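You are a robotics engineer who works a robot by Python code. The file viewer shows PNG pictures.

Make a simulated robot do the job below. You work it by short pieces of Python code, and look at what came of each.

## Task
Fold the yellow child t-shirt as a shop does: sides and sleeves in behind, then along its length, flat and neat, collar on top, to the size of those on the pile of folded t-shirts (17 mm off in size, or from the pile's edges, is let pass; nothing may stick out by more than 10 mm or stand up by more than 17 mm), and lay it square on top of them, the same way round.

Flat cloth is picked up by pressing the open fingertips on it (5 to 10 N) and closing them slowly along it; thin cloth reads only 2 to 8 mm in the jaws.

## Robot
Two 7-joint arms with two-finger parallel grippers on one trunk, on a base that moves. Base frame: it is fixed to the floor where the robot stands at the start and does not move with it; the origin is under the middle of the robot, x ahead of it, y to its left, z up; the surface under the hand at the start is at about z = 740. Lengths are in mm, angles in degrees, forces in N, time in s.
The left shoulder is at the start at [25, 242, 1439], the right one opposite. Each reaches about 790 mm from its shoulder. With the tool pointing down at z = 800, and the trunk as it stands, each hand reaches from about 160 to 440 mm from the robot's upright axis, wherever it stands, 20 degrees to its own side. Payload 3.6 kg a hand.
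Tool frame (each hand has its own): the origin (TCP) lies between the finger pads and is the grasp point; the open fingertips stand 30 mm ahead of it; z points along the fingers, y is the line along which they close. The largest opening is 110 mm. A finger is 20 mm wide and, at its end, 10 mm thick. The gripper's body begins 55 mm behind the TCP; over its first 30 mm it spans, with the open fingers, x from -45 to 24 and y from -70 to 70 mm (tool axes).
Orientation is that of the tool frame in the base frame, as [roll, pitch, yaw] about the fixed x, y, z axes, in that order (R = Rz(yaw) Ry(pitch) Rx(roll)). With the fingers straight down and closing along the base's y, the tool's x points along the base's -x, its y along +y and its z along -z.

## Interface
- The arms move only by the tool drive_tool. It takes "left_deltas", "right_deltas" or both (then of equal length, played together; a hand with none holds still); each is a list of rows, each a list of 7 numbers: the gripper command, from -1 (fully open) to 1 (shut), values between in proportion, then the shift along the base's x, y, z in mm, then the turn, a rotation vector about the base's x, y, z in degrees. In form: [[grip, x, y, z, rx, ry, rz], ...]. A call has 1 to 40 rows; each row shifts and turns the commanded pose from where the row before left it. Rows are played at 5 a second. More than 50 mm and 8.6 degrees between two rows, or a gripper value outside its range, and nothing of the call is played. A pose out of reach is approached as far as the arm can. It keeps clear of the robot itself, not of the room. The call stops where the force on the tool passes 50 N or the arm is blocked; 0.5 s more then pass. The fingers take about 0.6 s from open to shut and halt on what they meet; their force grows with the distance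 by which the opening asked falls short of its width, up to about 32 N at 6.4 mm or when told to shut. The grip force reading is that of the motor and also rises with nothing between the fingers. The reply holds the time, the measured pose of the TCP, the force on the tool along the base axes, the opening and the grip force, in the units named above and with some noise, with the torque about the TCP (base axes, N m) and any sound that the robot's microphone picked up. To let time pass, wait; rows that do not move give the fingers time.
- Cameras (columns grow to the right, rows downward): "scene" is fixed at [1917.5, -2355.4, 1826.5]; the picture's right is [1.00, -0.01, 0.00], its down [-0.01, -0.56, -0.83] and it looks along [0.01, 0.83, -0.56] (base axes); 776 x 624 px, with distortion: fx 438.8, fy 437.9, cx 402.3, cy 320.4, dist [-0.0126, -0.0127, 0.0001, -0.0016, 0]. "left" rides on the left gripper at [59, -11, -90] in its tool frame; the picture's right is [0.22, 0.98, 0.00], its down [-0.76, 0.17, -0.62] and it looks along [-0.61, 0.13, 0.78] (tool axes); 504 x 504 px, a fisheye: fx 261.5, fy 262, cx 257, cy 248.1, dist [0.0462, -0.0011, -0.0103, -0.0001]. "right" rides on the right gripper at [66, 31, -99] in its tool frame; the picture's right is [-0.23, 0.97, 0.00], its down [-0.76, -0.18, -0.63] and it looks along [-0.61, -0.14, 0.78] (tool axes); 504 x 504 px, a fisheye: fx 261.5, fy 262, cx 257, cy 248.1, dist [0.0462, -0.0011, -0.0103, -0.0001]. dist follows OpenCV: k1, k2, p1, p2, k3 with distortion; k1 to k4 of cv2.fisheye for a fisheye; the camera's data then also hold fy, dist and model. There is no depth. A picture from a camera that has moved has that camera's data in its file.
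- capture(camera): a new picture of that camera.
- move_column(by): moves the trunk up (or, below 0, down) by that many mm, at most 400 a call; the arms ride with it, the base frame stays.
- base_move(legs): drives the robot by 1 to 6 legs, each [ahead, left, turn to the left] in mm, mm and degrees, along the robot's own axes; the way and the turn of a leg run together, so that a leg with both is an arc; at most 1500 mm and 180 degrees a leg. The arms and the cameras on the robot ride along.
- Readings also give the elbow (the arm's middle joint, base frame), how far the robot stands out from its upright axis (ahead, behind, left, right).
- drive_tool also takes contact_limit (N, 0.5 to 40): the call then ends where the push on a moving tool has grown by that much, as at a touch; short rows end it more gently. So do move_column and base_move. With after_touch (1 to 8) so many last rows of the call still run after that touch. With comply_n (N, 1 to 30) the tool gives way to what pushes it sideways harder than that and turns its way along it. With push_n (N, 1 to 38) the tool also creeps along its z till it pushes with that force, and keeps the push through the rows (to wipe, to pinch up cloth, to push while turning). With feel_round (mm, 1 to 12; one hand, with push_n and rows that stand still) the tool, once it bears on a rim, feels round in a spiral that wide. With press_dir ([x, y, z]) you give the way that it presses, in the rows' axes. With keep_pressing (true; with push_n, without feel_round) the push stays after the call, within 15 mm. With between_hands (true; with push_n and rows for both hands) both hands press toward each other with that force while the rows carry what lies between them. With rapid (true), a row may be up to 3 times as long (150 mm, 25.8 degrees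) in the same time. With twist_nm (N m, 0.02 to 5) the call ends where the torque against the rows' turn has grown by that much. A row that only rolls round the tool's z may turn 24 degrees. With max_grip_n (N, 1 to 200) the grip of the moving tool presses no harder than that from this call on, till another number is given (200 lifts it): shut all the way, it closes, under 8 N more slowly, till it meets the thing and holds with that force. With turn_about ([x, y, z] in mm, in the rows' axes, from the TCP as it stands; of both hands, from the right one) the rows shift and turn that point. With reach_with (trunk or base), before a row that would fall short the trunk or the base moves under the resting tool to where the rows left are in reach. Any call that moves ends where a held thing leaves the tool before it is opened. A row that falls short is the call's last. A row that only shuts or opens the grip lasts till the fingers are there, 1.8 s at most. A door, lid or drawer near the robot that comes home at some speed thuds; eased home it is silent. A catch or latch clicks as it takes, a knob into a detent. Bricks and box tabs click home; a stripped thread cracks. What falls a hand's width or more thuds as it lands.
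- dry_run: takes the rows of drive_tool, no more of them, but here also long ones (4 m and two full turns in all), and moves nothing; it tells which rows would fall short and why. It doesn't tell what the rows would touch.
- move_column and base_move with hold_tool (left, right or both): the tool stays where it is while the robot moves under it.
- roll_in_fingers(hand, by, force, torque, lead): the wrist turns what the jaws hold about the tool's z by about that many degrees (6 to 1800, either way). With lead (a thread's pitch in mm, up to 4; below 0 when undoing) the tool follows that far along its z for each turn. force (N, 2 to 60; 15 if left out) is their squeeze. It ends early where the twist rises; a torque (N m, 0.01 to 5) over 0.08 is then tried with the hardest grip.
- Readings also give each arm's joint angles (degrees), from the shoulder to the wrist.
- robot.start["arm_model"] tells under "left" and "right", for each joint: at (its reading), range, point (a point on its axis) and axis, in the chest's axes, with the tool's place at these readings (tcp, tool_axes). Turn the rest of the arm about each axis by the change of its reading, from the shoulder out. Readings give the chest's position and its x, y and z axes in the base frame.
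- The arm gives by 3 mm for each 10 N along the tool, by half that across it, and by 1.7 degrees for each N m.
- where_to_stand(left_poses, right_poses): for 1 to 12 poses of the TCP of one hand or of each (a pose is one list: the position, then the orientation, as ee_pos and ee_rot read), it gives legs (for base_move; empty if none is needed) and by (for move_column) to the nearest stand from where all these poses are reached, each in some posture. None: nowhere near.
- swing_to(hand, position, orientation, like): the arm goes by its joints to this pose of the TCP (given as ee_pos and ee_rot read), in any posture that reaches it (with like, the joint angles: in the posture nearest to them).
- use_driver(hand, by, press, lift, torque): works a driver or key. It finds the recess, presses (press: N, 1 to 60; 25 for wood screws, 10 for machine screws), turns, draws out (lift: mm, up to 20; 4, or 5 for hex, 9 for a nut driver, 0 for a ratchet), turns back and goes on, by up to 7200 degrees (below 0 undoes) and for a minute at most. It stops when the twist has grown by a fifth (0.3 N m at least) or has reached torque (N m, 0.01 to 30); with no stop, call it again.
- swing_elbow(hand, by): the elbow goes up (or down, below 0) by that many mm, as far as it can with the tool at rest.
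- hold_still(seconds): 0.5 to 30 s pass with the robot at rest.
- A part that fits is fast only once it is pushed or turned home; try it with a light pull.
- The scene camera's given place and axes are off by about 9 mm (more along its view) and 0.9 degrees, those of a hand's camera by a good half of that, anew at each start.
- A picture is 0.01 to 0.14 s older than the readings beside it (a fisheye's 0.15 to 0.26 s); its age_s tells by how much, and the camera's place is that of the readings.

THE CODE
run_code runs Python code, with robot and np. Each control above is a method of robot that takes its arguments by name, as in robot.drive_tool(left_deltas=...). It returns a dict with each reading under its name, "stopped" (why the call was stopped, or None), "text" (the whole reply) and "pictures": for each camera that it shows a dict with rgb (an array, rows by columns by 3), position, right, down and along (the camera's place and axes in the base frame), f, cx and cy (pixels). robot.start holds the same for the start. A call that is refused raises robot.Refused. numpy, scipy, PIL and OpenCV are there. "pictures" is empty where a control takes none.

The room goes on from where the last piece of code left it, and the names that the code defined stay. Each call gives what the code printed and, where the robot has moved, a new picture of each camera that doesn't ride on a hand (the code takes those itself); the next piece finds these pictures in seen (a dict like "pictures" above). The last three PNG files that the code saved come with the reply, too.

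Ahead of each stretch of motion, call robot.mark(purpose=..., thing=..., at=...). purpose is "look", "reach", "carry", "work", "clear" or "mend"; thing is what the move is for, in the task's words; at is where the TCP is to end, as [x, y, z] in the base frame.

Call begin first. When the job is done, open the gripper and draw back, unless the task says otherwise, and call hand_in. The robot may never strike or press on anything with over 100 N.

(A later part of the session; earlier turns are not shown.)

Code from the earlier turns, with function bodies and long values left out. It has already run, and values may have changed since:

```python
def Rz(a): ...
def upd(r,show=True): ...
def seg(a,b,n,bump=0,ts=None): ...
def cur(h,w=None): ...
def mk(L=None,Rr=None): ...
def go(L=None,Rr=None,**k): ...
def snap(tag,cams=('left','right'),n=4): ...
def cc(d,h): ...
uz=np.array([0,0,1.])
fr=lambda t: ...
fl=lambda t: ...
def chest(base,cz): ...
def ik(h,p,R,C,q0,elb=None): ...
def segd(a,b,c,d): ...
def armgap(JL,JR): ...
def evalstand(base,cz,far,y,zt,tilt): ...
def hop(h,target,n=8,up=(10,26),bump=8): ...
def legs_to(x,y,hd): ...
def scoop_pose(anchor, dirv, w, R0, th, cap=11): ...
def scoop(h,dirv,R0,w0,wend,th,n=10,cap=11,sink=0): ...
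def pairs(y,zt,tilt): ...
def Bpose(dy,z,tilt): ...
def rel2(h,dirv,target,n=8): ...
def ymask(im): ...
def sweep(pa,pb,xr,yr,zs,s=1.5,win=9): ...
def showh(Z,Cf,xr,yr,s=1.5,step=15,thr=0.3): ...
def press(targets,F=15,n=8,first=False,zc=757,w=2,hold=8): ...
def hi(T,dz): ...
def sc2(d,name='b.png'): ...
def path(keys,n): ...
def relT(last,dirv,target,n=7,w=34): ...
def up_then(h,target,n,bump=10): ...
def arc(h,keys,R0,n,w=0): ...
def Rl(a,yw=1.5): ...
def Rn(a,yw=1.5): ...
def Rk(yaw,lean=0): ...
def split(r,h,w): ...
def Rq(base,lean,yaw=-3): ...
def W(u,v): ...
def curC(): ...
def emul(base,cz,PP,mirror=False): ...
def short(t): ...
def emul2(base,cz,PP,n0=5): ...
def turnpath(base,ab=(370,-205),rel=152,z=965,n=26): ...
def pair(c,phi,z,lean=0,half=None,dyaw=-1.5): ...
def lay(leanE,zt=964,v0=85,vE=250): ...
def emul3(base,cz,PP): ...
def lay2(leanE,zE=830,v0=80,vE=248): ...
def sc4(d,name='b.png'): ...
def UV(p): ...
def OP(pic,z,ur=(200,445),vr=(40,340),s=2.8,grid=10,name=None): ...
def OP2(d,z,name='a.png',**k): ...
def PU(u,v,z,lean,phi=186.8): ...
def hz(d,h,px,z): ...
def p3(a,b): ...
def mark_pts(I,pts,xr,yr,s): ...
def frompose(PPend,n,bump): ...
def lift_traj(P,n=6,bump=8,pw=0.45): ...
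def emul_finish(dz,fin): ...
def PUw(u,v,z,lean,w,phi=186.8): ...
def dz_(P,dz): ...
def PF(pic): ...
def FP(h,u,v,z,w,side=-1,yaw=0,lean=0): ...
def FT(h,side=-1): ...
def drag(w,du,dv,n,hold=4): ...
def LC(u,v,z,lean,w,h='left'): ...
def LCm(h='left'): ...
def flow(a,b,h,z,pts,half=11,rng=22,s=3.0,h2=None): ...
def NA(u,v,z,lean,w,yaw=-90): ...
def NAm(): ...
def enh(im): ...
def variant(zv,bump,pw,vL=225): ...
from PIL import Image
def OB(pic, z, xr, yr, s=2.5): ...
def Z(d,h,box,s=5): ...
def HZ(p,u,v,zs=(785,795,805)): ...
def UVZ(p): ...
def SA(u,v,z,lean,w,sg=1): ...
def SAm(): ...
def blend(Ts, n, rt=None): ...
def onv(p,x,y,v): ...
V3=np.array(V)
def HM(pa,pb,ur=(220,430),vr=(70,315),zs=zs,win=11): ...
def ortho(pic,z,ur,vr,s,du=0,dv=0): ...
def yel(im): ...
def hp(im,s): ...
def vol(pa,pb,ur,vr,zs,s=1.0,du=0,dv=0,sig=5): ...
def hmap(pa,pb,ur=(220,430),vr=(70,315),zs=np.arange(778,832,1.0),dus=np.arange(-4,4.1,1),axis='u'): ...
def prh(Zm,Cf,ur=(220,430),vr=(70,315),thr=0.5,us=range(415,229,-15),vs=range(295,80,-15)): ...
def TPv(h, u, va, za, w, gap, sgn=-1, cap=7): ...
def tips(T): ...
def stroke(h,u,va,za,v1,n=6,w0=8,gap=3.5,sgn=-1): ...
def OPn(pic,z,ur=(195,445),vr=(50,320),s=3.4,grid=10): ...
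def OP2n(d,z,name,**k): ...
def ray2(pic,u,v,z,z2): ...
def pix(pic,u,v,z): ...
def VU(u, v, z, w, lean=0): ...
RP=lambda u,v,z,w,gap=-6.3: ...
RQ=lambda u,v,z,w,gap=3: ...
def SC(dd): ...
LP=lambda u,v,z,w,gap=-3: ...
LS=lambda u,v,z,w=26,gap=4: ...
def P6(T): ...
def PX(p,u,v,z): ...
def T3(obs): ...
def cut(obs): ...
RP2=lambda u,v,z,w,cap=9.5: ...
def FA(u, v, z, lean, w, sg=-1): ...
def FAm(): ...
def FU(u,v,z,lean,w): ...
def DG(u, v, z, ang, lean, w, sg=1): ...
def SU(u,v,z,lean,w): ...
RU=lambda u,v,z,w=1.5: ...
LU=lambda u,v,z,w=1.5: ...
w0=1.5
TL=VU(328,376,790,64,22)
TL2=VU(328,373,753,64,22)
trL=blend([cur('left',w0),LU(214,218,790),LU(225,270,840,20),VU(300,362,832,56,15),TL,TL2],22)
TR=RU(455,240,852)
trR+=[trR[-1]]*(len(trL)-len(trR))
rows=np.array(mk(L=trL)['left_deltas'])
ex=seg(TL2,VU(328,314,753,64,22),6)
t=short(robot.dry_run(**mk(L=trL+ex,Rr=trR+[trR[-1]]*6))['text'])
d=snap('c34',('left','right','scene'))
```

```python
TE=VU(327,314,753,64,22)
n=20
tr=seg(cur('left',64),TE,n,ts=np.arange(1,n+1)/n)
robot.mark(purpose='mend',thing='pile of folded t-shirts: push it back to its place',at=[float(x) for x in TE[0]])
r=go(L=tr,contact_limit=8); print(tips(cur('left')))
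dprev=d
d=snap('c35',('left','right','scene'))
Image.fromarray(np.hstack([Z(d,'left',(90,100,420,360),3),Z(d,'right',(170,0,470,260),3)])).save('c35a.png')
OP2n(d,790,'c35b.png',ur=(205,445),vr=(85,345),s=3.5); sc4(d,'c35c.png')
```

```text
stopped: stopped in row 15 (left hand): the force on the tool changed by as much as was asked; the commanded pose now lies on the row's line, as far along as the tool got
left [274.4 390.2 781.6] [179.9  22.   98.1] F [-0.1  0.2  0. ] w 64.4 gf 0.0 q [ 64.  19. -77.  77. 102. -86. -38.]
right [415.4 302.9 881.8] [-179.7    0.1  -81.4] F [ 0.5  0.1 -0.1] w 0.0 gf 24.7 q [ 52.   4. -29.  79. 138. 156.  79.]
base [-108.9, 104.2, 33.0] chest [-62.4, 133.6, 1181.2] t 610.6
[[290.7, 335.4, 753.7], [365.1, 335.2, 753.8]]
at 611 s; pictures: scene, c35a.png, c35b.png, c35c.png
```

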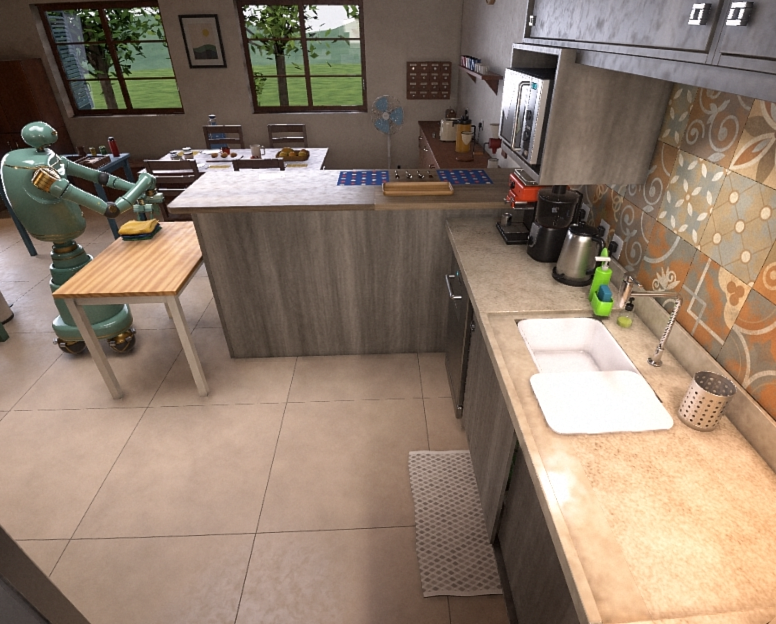

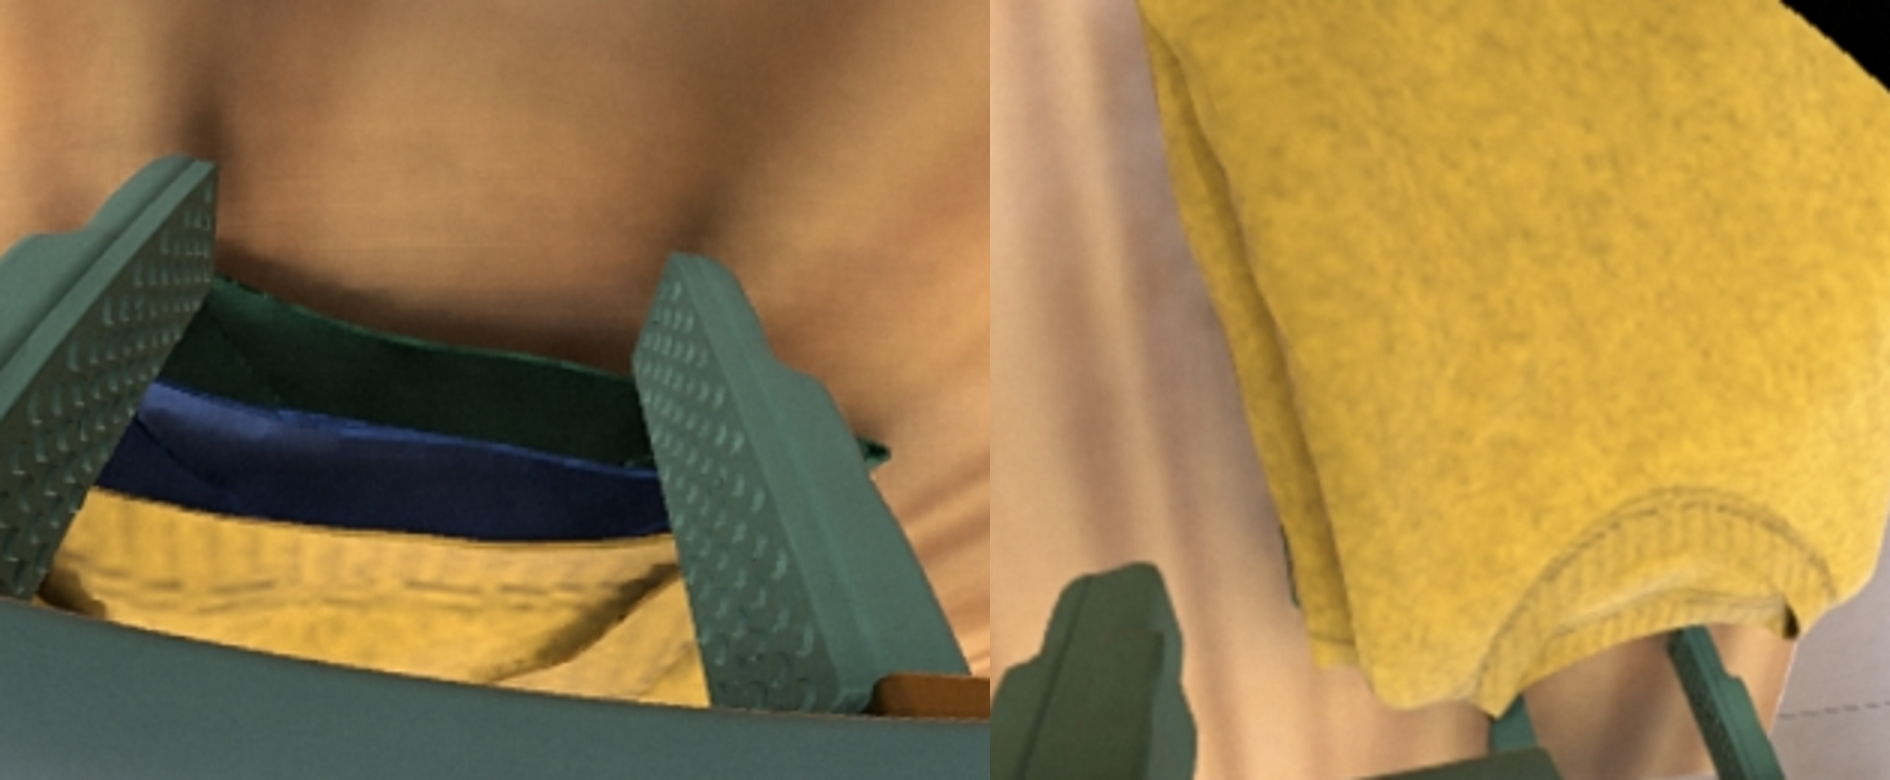

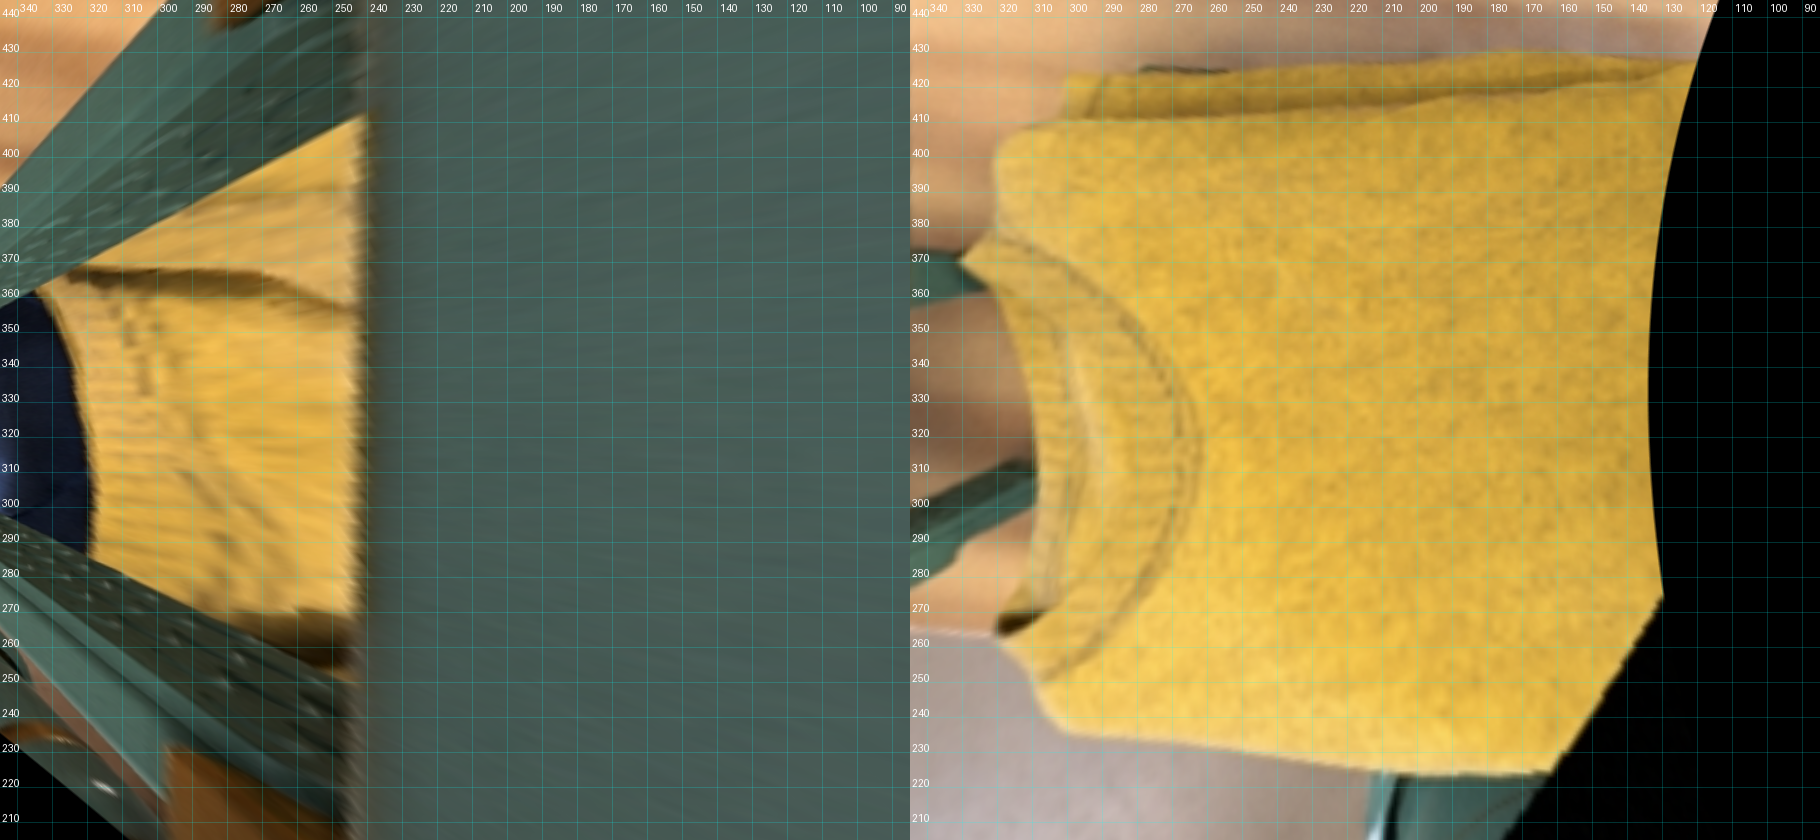

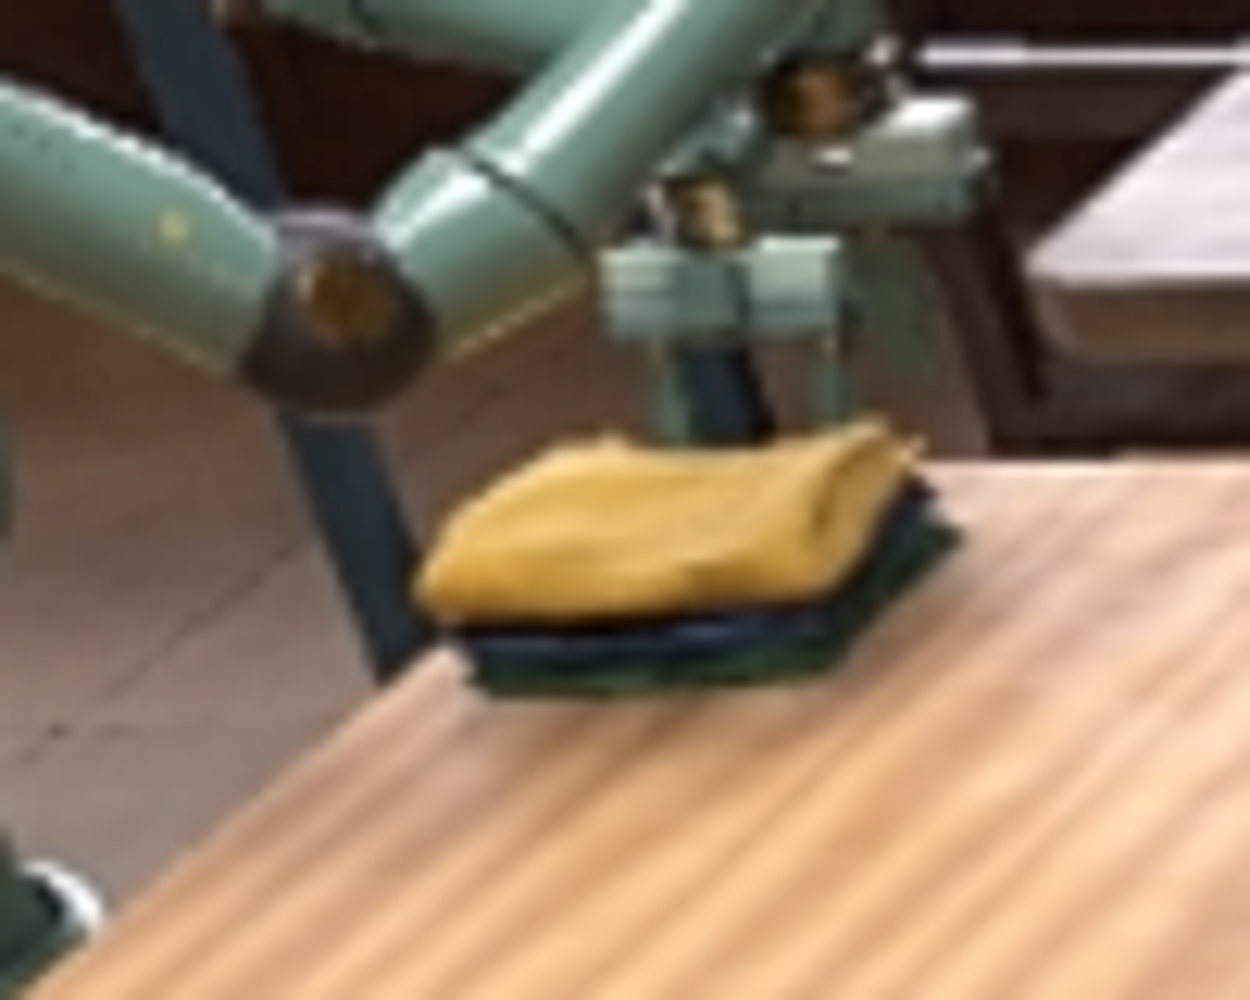

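```python
TE=VU(326,314,753.5,64,22)
Rq=Rz(-2.5); Pm=TE[0]+30*TE[1][:,2]
TE=(Pm-30*(Rq@TE[1])[:,2],Rq@TE[1],64)
n=10
tr=seg(cur('left',64),TE,n,ts=np.arange(1,n+1)/n)
print(tips(TE))
robot.mark(purpose='mend',thing='pile of folded t-shirts: push it back to its place',at=[float(x) for x in TE[0]])
r=go(L=tr,contact_limit=12); print(tips(cur('left')))
d=snap('c36',('left','right','scene'))
Image.fromarray(np.hstack([Z(d,'left',(90,100,420,360),3),Z(d,'right',(170,0,470,260),3)])).save('c36a.png')
Image.fromarray(OPn(cc(d,'right'),790,ur=(205,445),vr=(85,345),s=3.5)).save('c36b.png'); sc4(d,'c36c.png')
```

```text
[[289.0, 315.6, 753.5], [363.0, 312.4, 753.5]]
stopped: None
left [275.9 370.6 782.2] [179.9  22.1  96.5] F [-0.8  2.7  4.6] w 64.4 gf 0.1 q [ 64.  17. -78.  77. 102. -86. -38.]
right [415.2 303.  881.8] [-179.7    0.1  -81.4] F [ 0.6 -0.1 -0.1] w 0.0 gf 25.1 q [ 52.   4. -29.  79. 138. 156.  79.]
base [-108.9, 104.2, 33.0] chest [-62.6, 133.7, 1181.3] t 612.9
[[289.0, 316.8, 754.3], [363.4, 314.5, 754.5]]
at 613 s; pictures: scene, c36a.png, c36b.png, c36c.png
```

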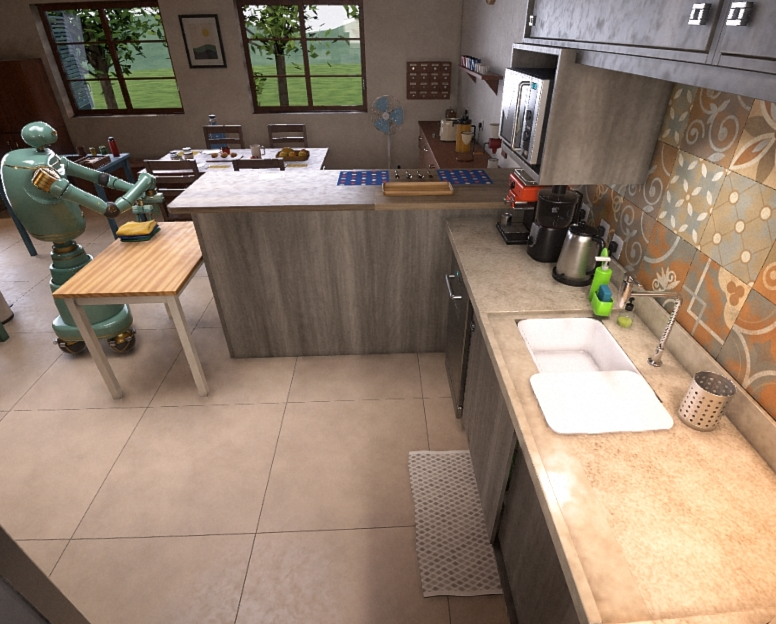

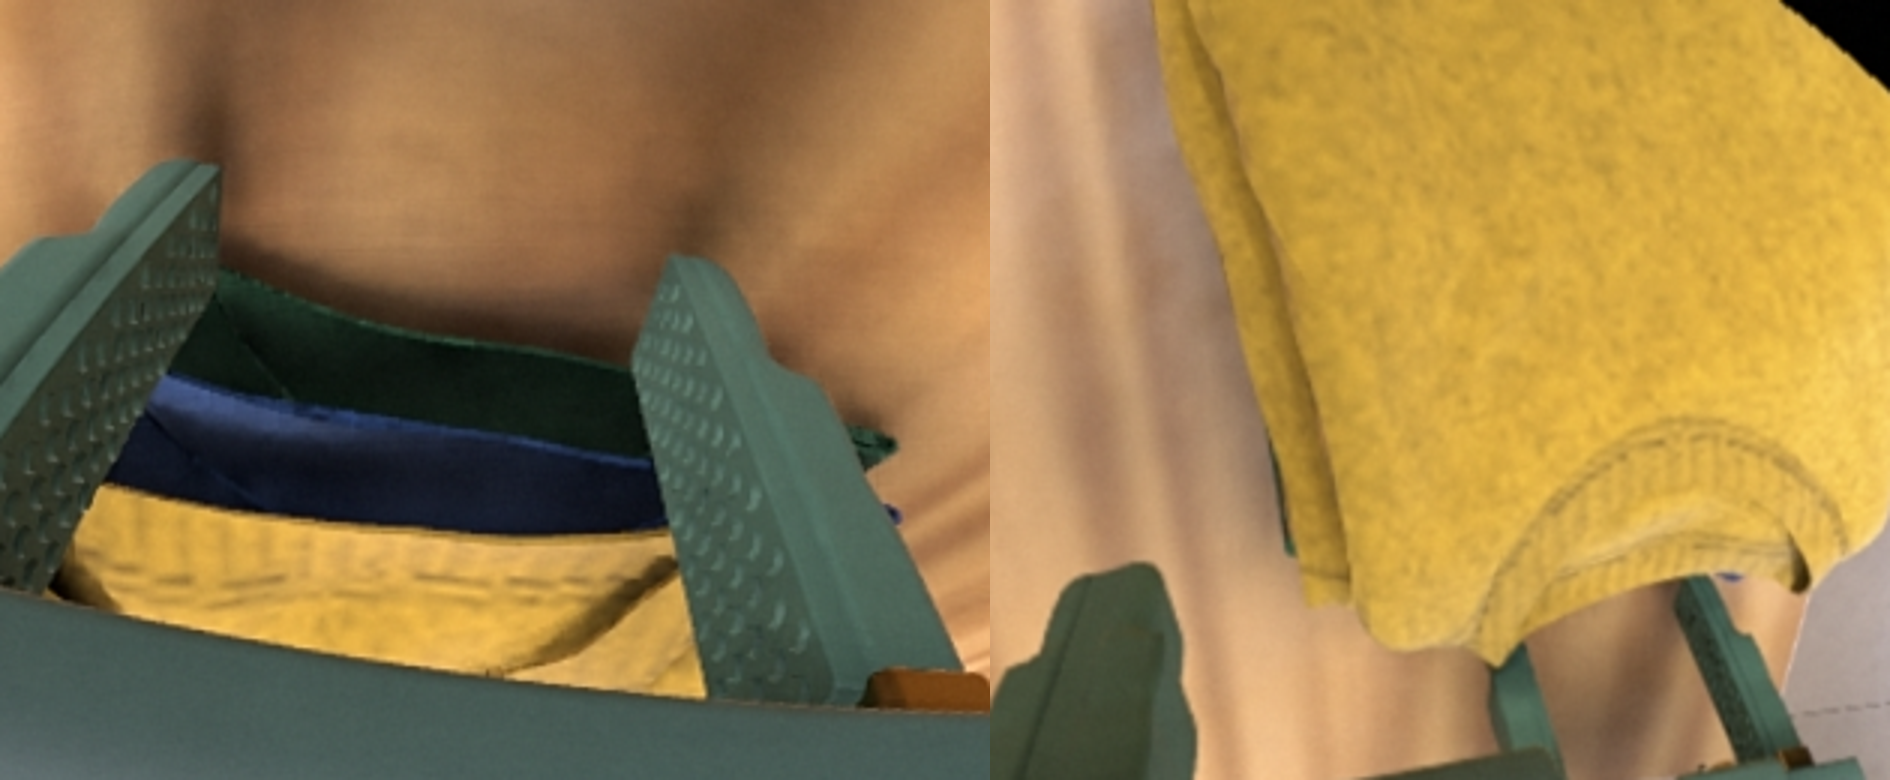

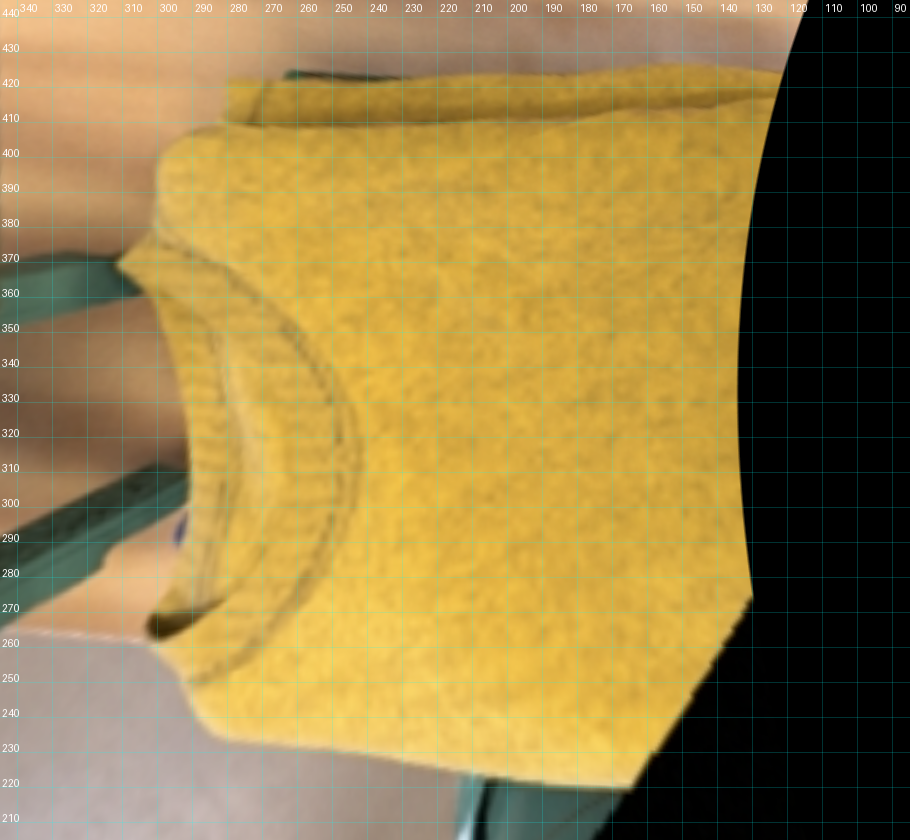

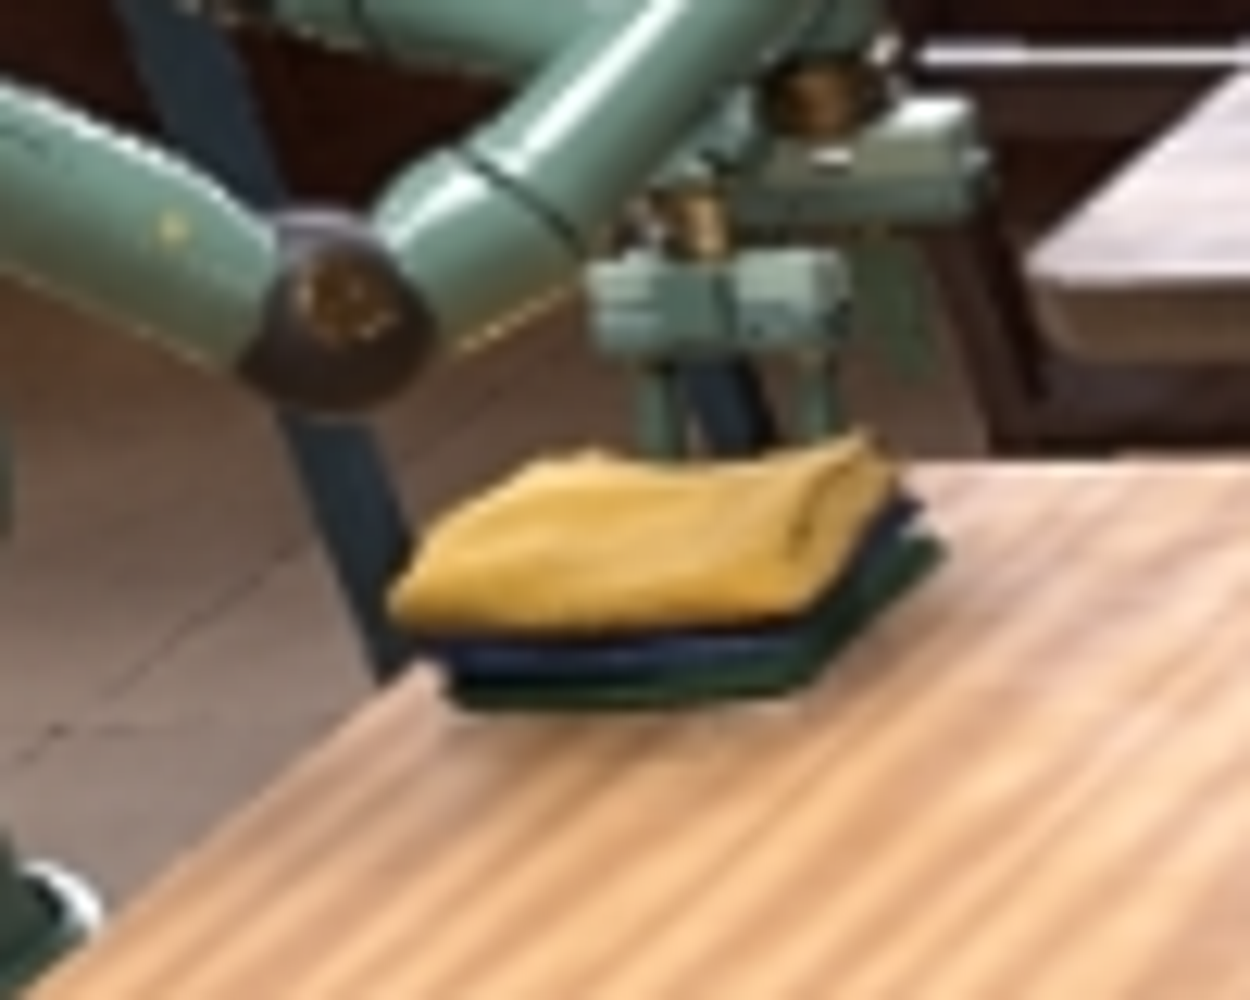

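```python
cl=cur('left',64)
A1=LU(222,225,852); A2=LU(222,170,852)
B1=RU(455,215,852); B2=RU(455,165,852)
trL=blend([cl,(cl[0]+14*V3+3*uz,cl[1],64),VU(320,345,800,56,18),VU(280,310,845,30,8),A1],18)
cr=cur('right',w0); trR=[cr]*12+seg(cr,B1,6)
t=short(robot.dry_run(**mk(L=trL+seg(A1,A2,5),Rr=trR+seg(B1,B2,5)))['text']); print(t)
print([np.round(tips(x)).tolist() for x in trL[:12]])
if t=='OK':
    robot.mark(purpose='clear',thing='pile of folded t-shirts',at=[float(x) for x in A1[0]])
    r=go(L=trL,Rr=trR); dA=snap('c37',('left','right'))
    robot.mark(purpose='look',thing='yellow t-shirt',at=[float(x) for x in A2[0]])
    r=go(L=seg(cur('left',w0),A2,5),Rr=seg(cur('right',w0),B2,5)); d=snap('c38',('left','right','scene'))
    for x in (dA,d): print([np.round(UVZ(cc(x,h)['position'])) for h in ('left','right')])
    OP2n(dA,793,'c37b.png',ur=(205,445),vr=(65,325),s=3.5); OP2n(d,793,'c38b.png',ur=(205,445),vr=(65,325),s=3.5); sc4(d,'c38c.png')
```

```text
OK
[[[289.0, 325.0, 755.0], [363.0, 323.0, 756.0]], [[289.0, 332.0, 758.0], [363.0, 330.0, 758.0]], [[289.0, 337.0, 767.0], [361.0, 336.0, 767.0]], [[288.0, 342.0, 781.0], [359.0, 341.0, 781.0]], [[288.0, 345.0, 796.0], [355.0, 344.0, 796.0]], [[285.0, 345.0, 808.0], [348.0, 345.0, 808.0]], [[280.0, 340.0, 820.0], [338.0, 340.0, 820.0]], [[273.0, 330.0, 832.0], [325.0, 330.0, 832.0]], [[266.0, 319.0, 841.0], [311.0, 319.0, 841.0]], [[259.0, 309.0, 845.0], [298.0, 309.0, 845.0]], [[253.0, 298.0, 847.0], [287.0, 298.0, 847.0]], [[246.0, 286.0, 849.0], [276.0, 286.0, 849.0]]]
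stopped: None
left [187.6 254.7 880.8] [-179.9    0.    97.7] F [0.3 0.  0.2] w 0.0 gf 21.6 q [  84.    7.  -97.  110.  106. -106.   23.]
right [419.6 278.1 881.6] [-179.7    0.1  -81.4] F [ 0.7 -0.3  0. ] w 0.0 gf 25.7 q [ 51.   8. -30.  84. 138. 159.  77.]
base [-108.9, 104.2, 33.0] chest [-62.2, 133.5, 1181.2] t 616.9
stopped: None
left [195.  199.7 881.8] [-179.7   -0.1   98.7] F [0.2 0.1 0.2] w 0.0 gf 22.0 q [  84.   -3.  -98.  104.  108. -105.   28.]
right [426.  229.5 881.8] [179.8  -0.2 -81.9] F [ 0.6  0.  -0.1] w 0.0 gf 25.1 q [ 48.  16. -30.  92. 140. 164.  74.]
base [-108.9, 104.2, 33.0] chest [-62.3, 133.6, 1181.2] t 618.4
[array([218., 290., 974.]), array([416., 148., 983.])]
[array([217., 236., 978.]), array([416., 100., 985.])]
at 618 s; pictures: scene, c37b.png, c38b.png, c38c.png
```

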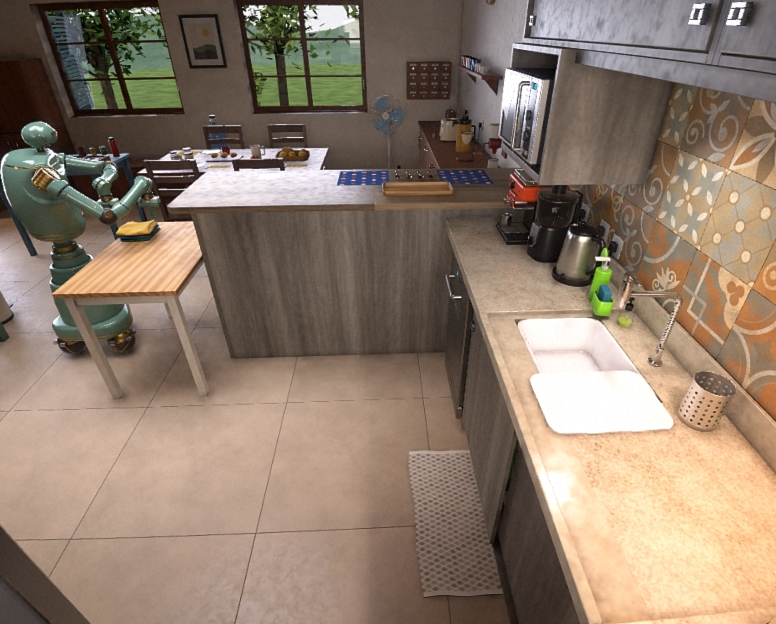

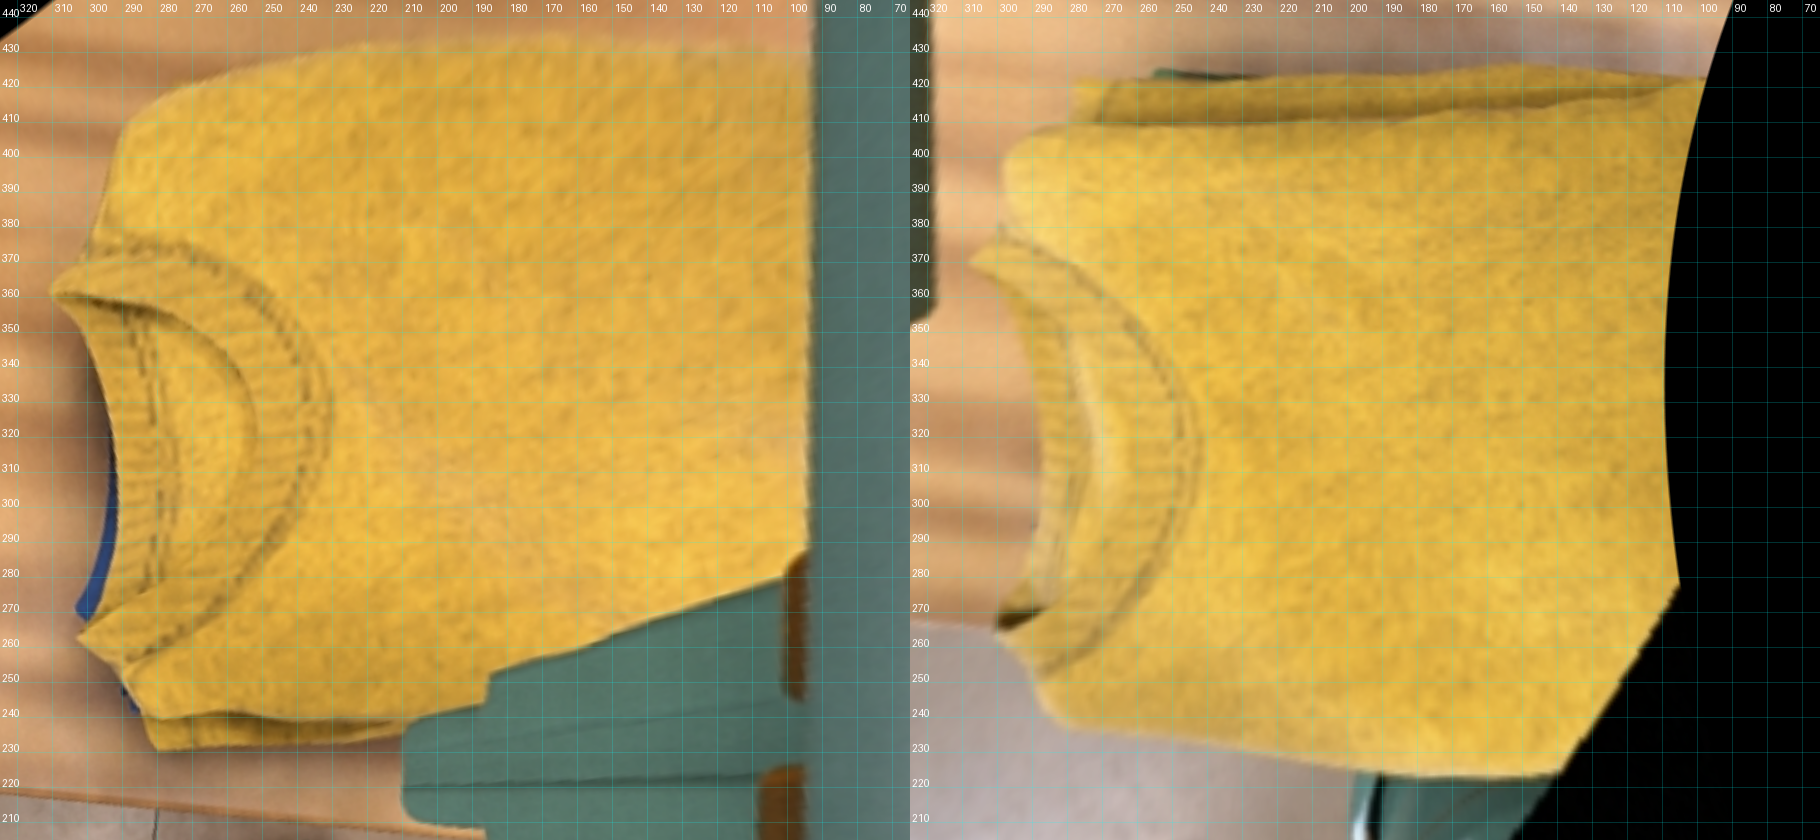

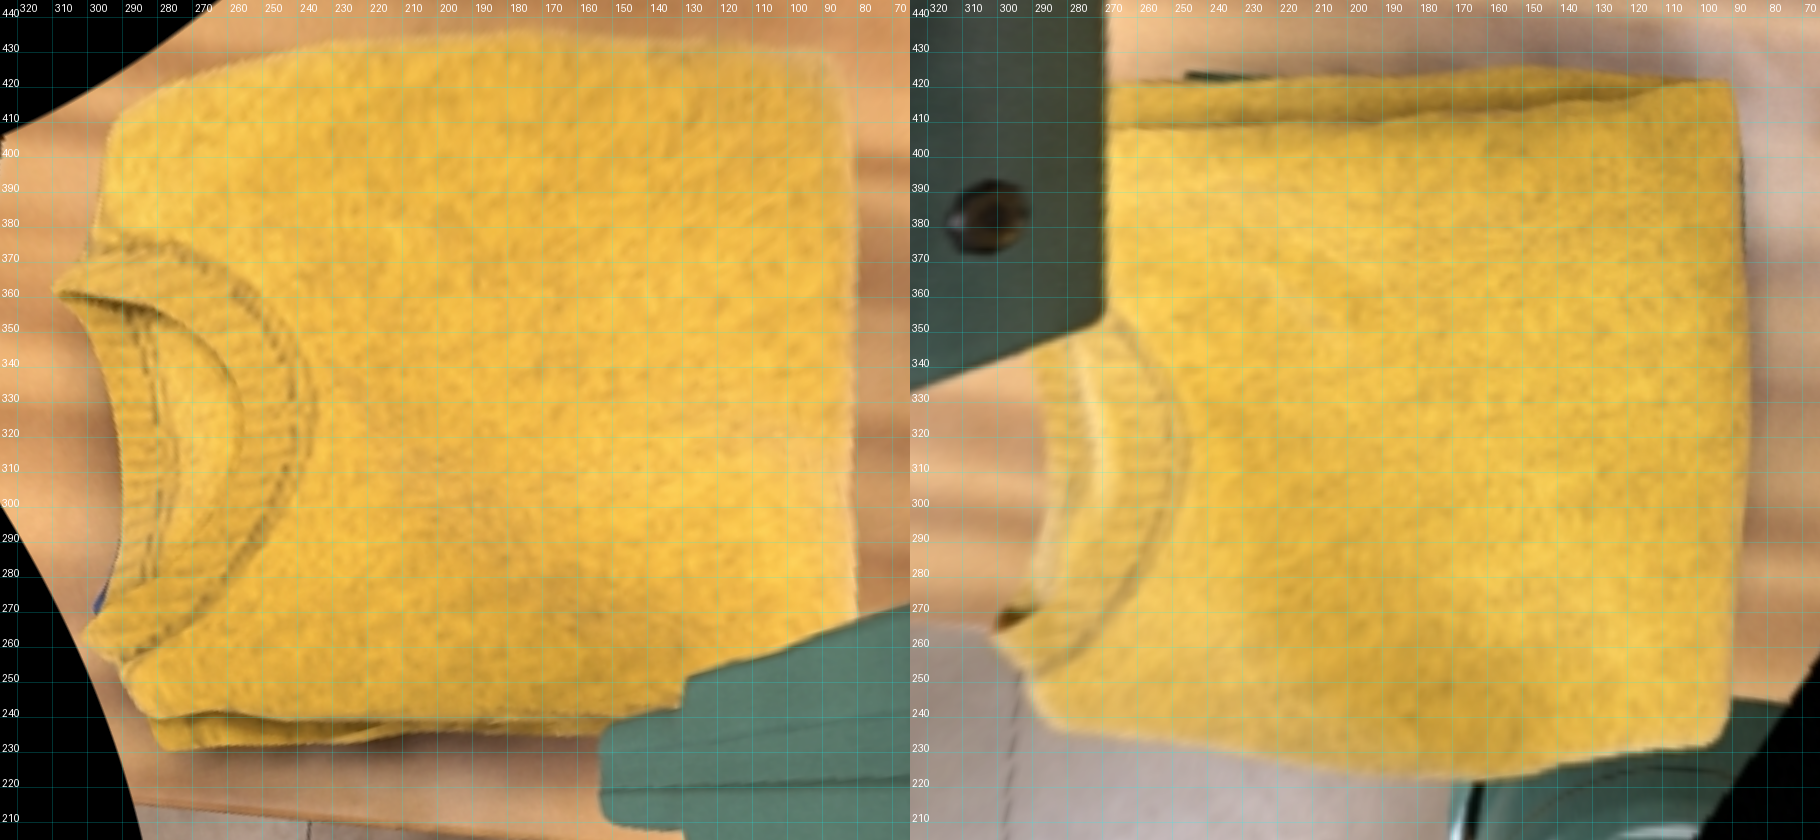

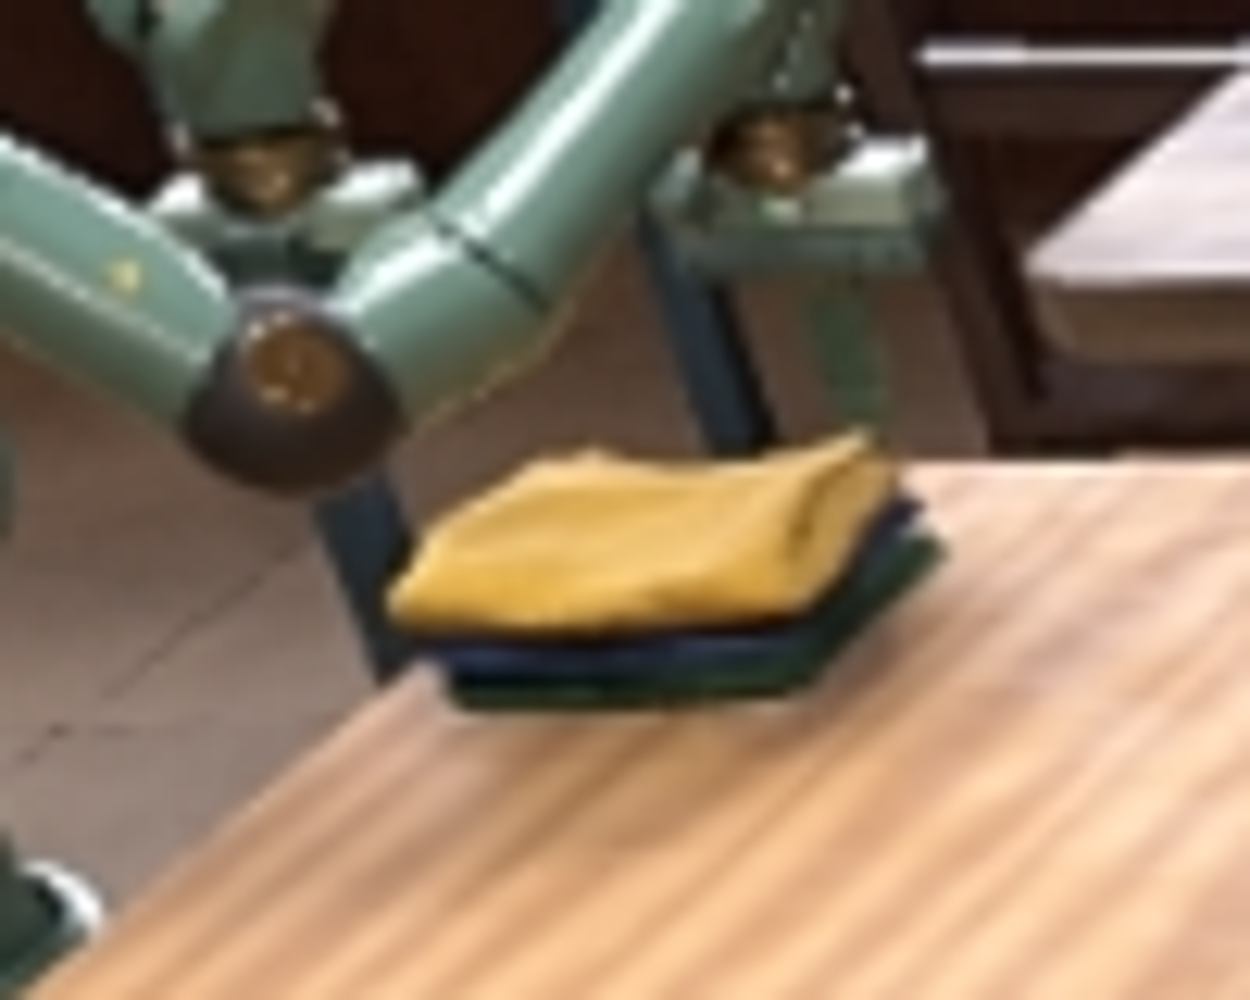

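```python
ur,vr=(220,440),(60,320)
HM={}
for h in ('left','right'):
    Zm,Cf=hmap(cc(dA,h),cc(d,h),ur,vr); print(h); HM[h]=(Zm,Cf)
    prh(Zm,Cf,ur,vr,us=range(420,230,-11),vs=range(297,80,-12))
pl0,pl1,pr0,pr1=cc(dA,'left'),cc(d,'left'),cc(dA,'right'),cc(d,'right')
for v,a,b in ((250,427,409),(210,433.5,410),(170,436,412),(130,433,416)):
    print('top far edge',v,cut([(pl1,a,793),(pr1,b,793)]))
for v,a,b in ((250,240,232),(210,239.5,225),(170,239.5,222)):
    print('top near edge',v,cut([(pl1,a,793),(pr1,b,793)]))
print('far tip',T3([(pr0,370,308,793),(pl1,362.3,309.5,793),(pl0,362,310,793)]))
print('near tip',T3([(pr0,265,301,793),(pr1,264,302,793),(pl0,262.5,302.7,793)]))
```

```text
offset 1.0 [ 1674.  1824.  3032.  8260. 15976. 17453. 11609.  5360.  2858.]
left
      297  285  273  261  249  237  225  213  201  189  177  165  153  141  129  117  105   93   81
 420    .    .  792  796  799  788    .    .  819  806  810  815  780    .    .    .    .    .    .
 409    .  794  800  805  808  811  813  814  815  816  815  816  812  812    .  808    .    .    .
 398    .  803  810  812  814  816  818  818  818  818  818  817  815  813  811  810    .    .    .
 387  790  804  808  810  811  813  813  813  815  813  813  814  811  812  810  810    .    .    .
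 376  794  800  804  807  808  807  806  807  808  808  809  808  808  807  806  802  801    .    .
 365  787  799  801  806  806  806  805  805  806  805  804  804  803  802  802  801  800    .    .
 354  789  791  802  804  806  806  804  803  804  803  802  801  801  801  802  800  799    .    .
 343  791  791  794  803  806  806  804  802  802  802  801  800  800  801  801  800  799    .    .
 332    .  790  792  801  805  806  804  802  802  802  801  800  800  800  800  800  796    .    .
 321    .  791  792  801  805  807  806  803  802  801  801  801  801  802  802  802  798    .    .
 310    .  793  794  802  806  808  808  805  804  802  801  801  802  805  807  806    .    .    .
 299    .  795  797  803  808  809  810  809  808  805  804  804  805  807  809  810    .    .    .
 288    .  797  800  807  808  809  812  813  812  808  807  807  809  809  810  812    .    .    .
 277    .  798  804  807  808  810  812  814  814  812  810  809  809  810    .    .    .    .    .
 266  792  803  805  806  808  810  812  814  815  814  813    .    .    .    .    .    .    .    .
 255    .  803  805  807  808  809  811  812  814  816    .    .    .    .    .    .    .    .    .
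 244    .    .  804  806  806  806  810  810  779    .    .    .    .    .    .    .    .    .    .
 233    .    .  793  798  794  805    .    .    .    .    .    .    .    .    .    .    .    .    .
offset -1.0 [  858.  2160.  8878. 15284. 14402.  7339.  1940.  1103.  1134.]
right
      297  285  273  261  249  237  225  213  201  189  177  165  153  141  129  117  105   93   81
 420    .    .    .  778  794  798  799  826  800  823  802  819  797  797  811  809  795    .    .
 409    .    .  778  778  791  810  818  818  818  818  818  817  816  815  813  810    .    .    .
 398    .    .  778  782  810  812  815  816  817  817  817  816  816  814  812  811    .    .    .
 387    .    .  784    .    .  808  809  810  811  812  813  811  811  812  810    .    .    .    .
 376    .    .    .    .  803  805  806  806  807  807  807  807  806  806  806    .    .    .    .
 365    .    .    .  799  803  805  804  804  804  804  803  804  803  803  803    .    .    .    .
 354    .    .    .  797  804  804  804  803  803  803  802  802  802  801  802    .    .    .    .
 343    .    .    .  800  804  805  804  802  802  802  802  801  801  801  801    .    .    .    .
 332    .    .    .  800  804  805  804  802  801  801  801  801  801  801  801    .    .    .    .
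 321    .    .    .  799  805  806  806  803  802  801  801  801  802  804  805    .    .    .    .
 310    .    .    .  799  806  808  809  806  804  803  803  803  804  807  809    .    .    .    .
 299    .    .    .  804  807  808  810  811  808  807  805  806  808  809  811  812    .    .    .
 288    .    .  798  805  808  809  811  813  813  810  808  808  809  811  811    .    .    .    .
 277    .    .  806  806  808  810  813  814  815  813  811  810  810  811  810    .    .    .    .
 266    .  796  805  806  807  809  811  813  815  816  815  814  812  812    .    .    .    .    .
 255    .  793  801  806  807  809  810  812  814  815  816  815  816  816    .  784    .    .    .
 244    .  789    .    .    .    .    .    .    .    .    .    .  809  807    .    .    .    .    .
 233    .    .    .    .    .    .    .    .    .    .    .    .    .    .    .    .    .    .    .
top far edge 250 [409.6 808.3]
top far edge 210 [410.6 812.5]
top far edge 170 [412.4 812.9]
top far edge 130 [416.  807.5]
top near edge 250 [239.1 800.4]
top near edge 210 [237.9 806. ]
top near edge 170 [237.6 808.5]
far tip (array([367.9, 311.9, 786.5]), [[0.5, -1.3], [0.4, 0.4], [1.2, -1.0]])
near tip (array([263.1, 302.9, 791.3]), [[0.3, 0.4], [-0.2, -0.5], [0.3, -0.1]])
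at 618 s; pictures: none, as the robot has not moved
```

```python
Zm,Cf=hmap(pl1,pr0,ur,vr,zs=np.arange(778,830,0.7),dus=np.arange(-5,5.1,1),axis='v')
prh(Zm,Cf,ur,vr,thr=0.4,us=range(409,240,-11),vs=range(297,80,-12))
m=Cf>0.55; print(np.percentile(Zm[m],[5,25,50,75,95,99]))
```

```text
offset 2.0 [ 2599.  2677.  2573.  2586.  2899.  4601.  8617. 10461.  7917.  4052.  2505.]
      297  285  273  261  249  237  225  213  201  189  177  165  153  141  129  117  105   93   81
 409    .    .    .  794  810  811  814  829  827  816  815  811  811  813  810  810    .    .    .
 398  780    .  806  808  810  812  814  815  816  816  815  815  814  813  810  809    .    .    .
 387    .    .  806  806  823  822  806  805    .  811  810  810  808  807  808    .    .    .    .
 376    .  780  799  802  803  803  803  803  804  804  806  803  802  802  803    .    .    .    .
 365  789  792  798  801  803  803  802  803  802  801  800  800  800  800  801    .  778    .    .
 354    .  793  782  800  801  803  801  799  801  801  799  799  799  799  799  799    .    .    .
 343    .  785  783  784  801  802  801  799  799  799  799  799  799  799  799  811    .    .    .
 332    .  785  804  799  801  802  801  799  799  799  799  799  799  799  799  799    .    .    .
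 321    .  785    .  796  801  803  803  800  799  799  799  799  799  801  801  829    .    .    .
 310    .  786  792  797  803  803  805  803  801  799  799  800  801  801  806    .    .    .    .
 299    .  782  795  803  803  806  807  808  805  803  801  803  805  806  809  810    .    .    .
 288    .    .  800  803  803  806  808  810  810    .  803  806  806  808  809  810    .    .    .
 277    .    .  801  802  803  807  809  811  811  809  808  806  807  808  809  810    .    .    .
 266    .  788  801  802  804  806  808  810  813  813  813  810  809  810    .  778    .    .    .
 255    .    .  801  803  805  807  808  809  812  813  813  813  813  812  802    .    .    .    .
 244    .    .  787    .    .    .  783  780  792  803  800  805  808  786    .    .    .    .    .
[789.9 799.7 803.2 808.1 814.4 822.8]
at 618 s; pictures: none, as the robot has not moved
```

```python
PL=LU(257,182,794); PR=RU(399,200,795)
trL=blend([cur('left',w0),LU(254,181,828),PL],9); trR=blend([cur('right',w0),RU(402,198,830),PR],9)
t=short(robot.dry_run(**mk(L=trL,Rr=trR))['text']); print(t)
if t=='OK':
    robot.mark(purpose='work',thing='yellow t-shirt: press it flat',at=[float(x) for x in PR[0]])
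    r=go(L=trL,Rr=trR); print(tips(cur('left')),tips(cur('right')))
    if max(r['left_contact_force'][2],r['right_contact_force'][2])<10:
        r=upd(robot.drive_tool(left_deltas=drag(w0,0,3.5,3,hold=4),right_deltas=drag(w0,0,-3.5,3,hold=4),push_n=6.0))
        print(tips(cur('left')),tips(cur('right')))
    dP=snap('c39',('left','right','scene'))
    OP2n(dP,793,'c39b.png',ur=(205,445),vr=(65,325),s=3.5); sc4(dP,'c39c.png')
```

```text
OK
stopped: None
left [227.9 217.5 825.4] [179.8   0.   98.2] F [-0.1  0.4  2.1] w 0.0 gf 22.9 q [  76.   -2.  -98.   93.   98. -102.   15.]
right [365.5 255.2 825.6] [179.8  -0.2 -81.9] F [1.  0.  1.1] w 0.0 gf 24.3 q [ 38.   9. -30.  94. 138. 154.  84.]
base [-108.9, 104.2, 33.0] chest [-62.4, 133.6, 1181.1] t 620.7
[[252.0, 182.3, 795.4], [262.0, 182.3, 795.4]] [[403.4, 199.6, 795.6], [393.4, 199.7, 795.6]]
stopped: None
left [227.8 219.1 823.4] [179.7   0.3  98.1] F [ 0.3 -2.3  6.1] w 0.0 gf 22.0 q [  76.   -2.  -98.   93.   98. -102.   15.]
right [366.3 252.4 823.2] [179.8   0.2 -81.9] F [0.2 2.  3.9] w 0.0 gf 25.0 q [ 37.   9. -29.  95. 138. 153.  84.]
base [-108.9, 104.2, 33.0] chest [-62.5, 133.4, 1181.2] t 622.6
[[252.2, 183.8, 793.4], [262.2, 183.7, 793.4]] [[403.8, 197.0, 793.2], [393.8, 197.0, 793.2]]
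at 623 s; pictures: scene, c39b.png, c39c.png
```

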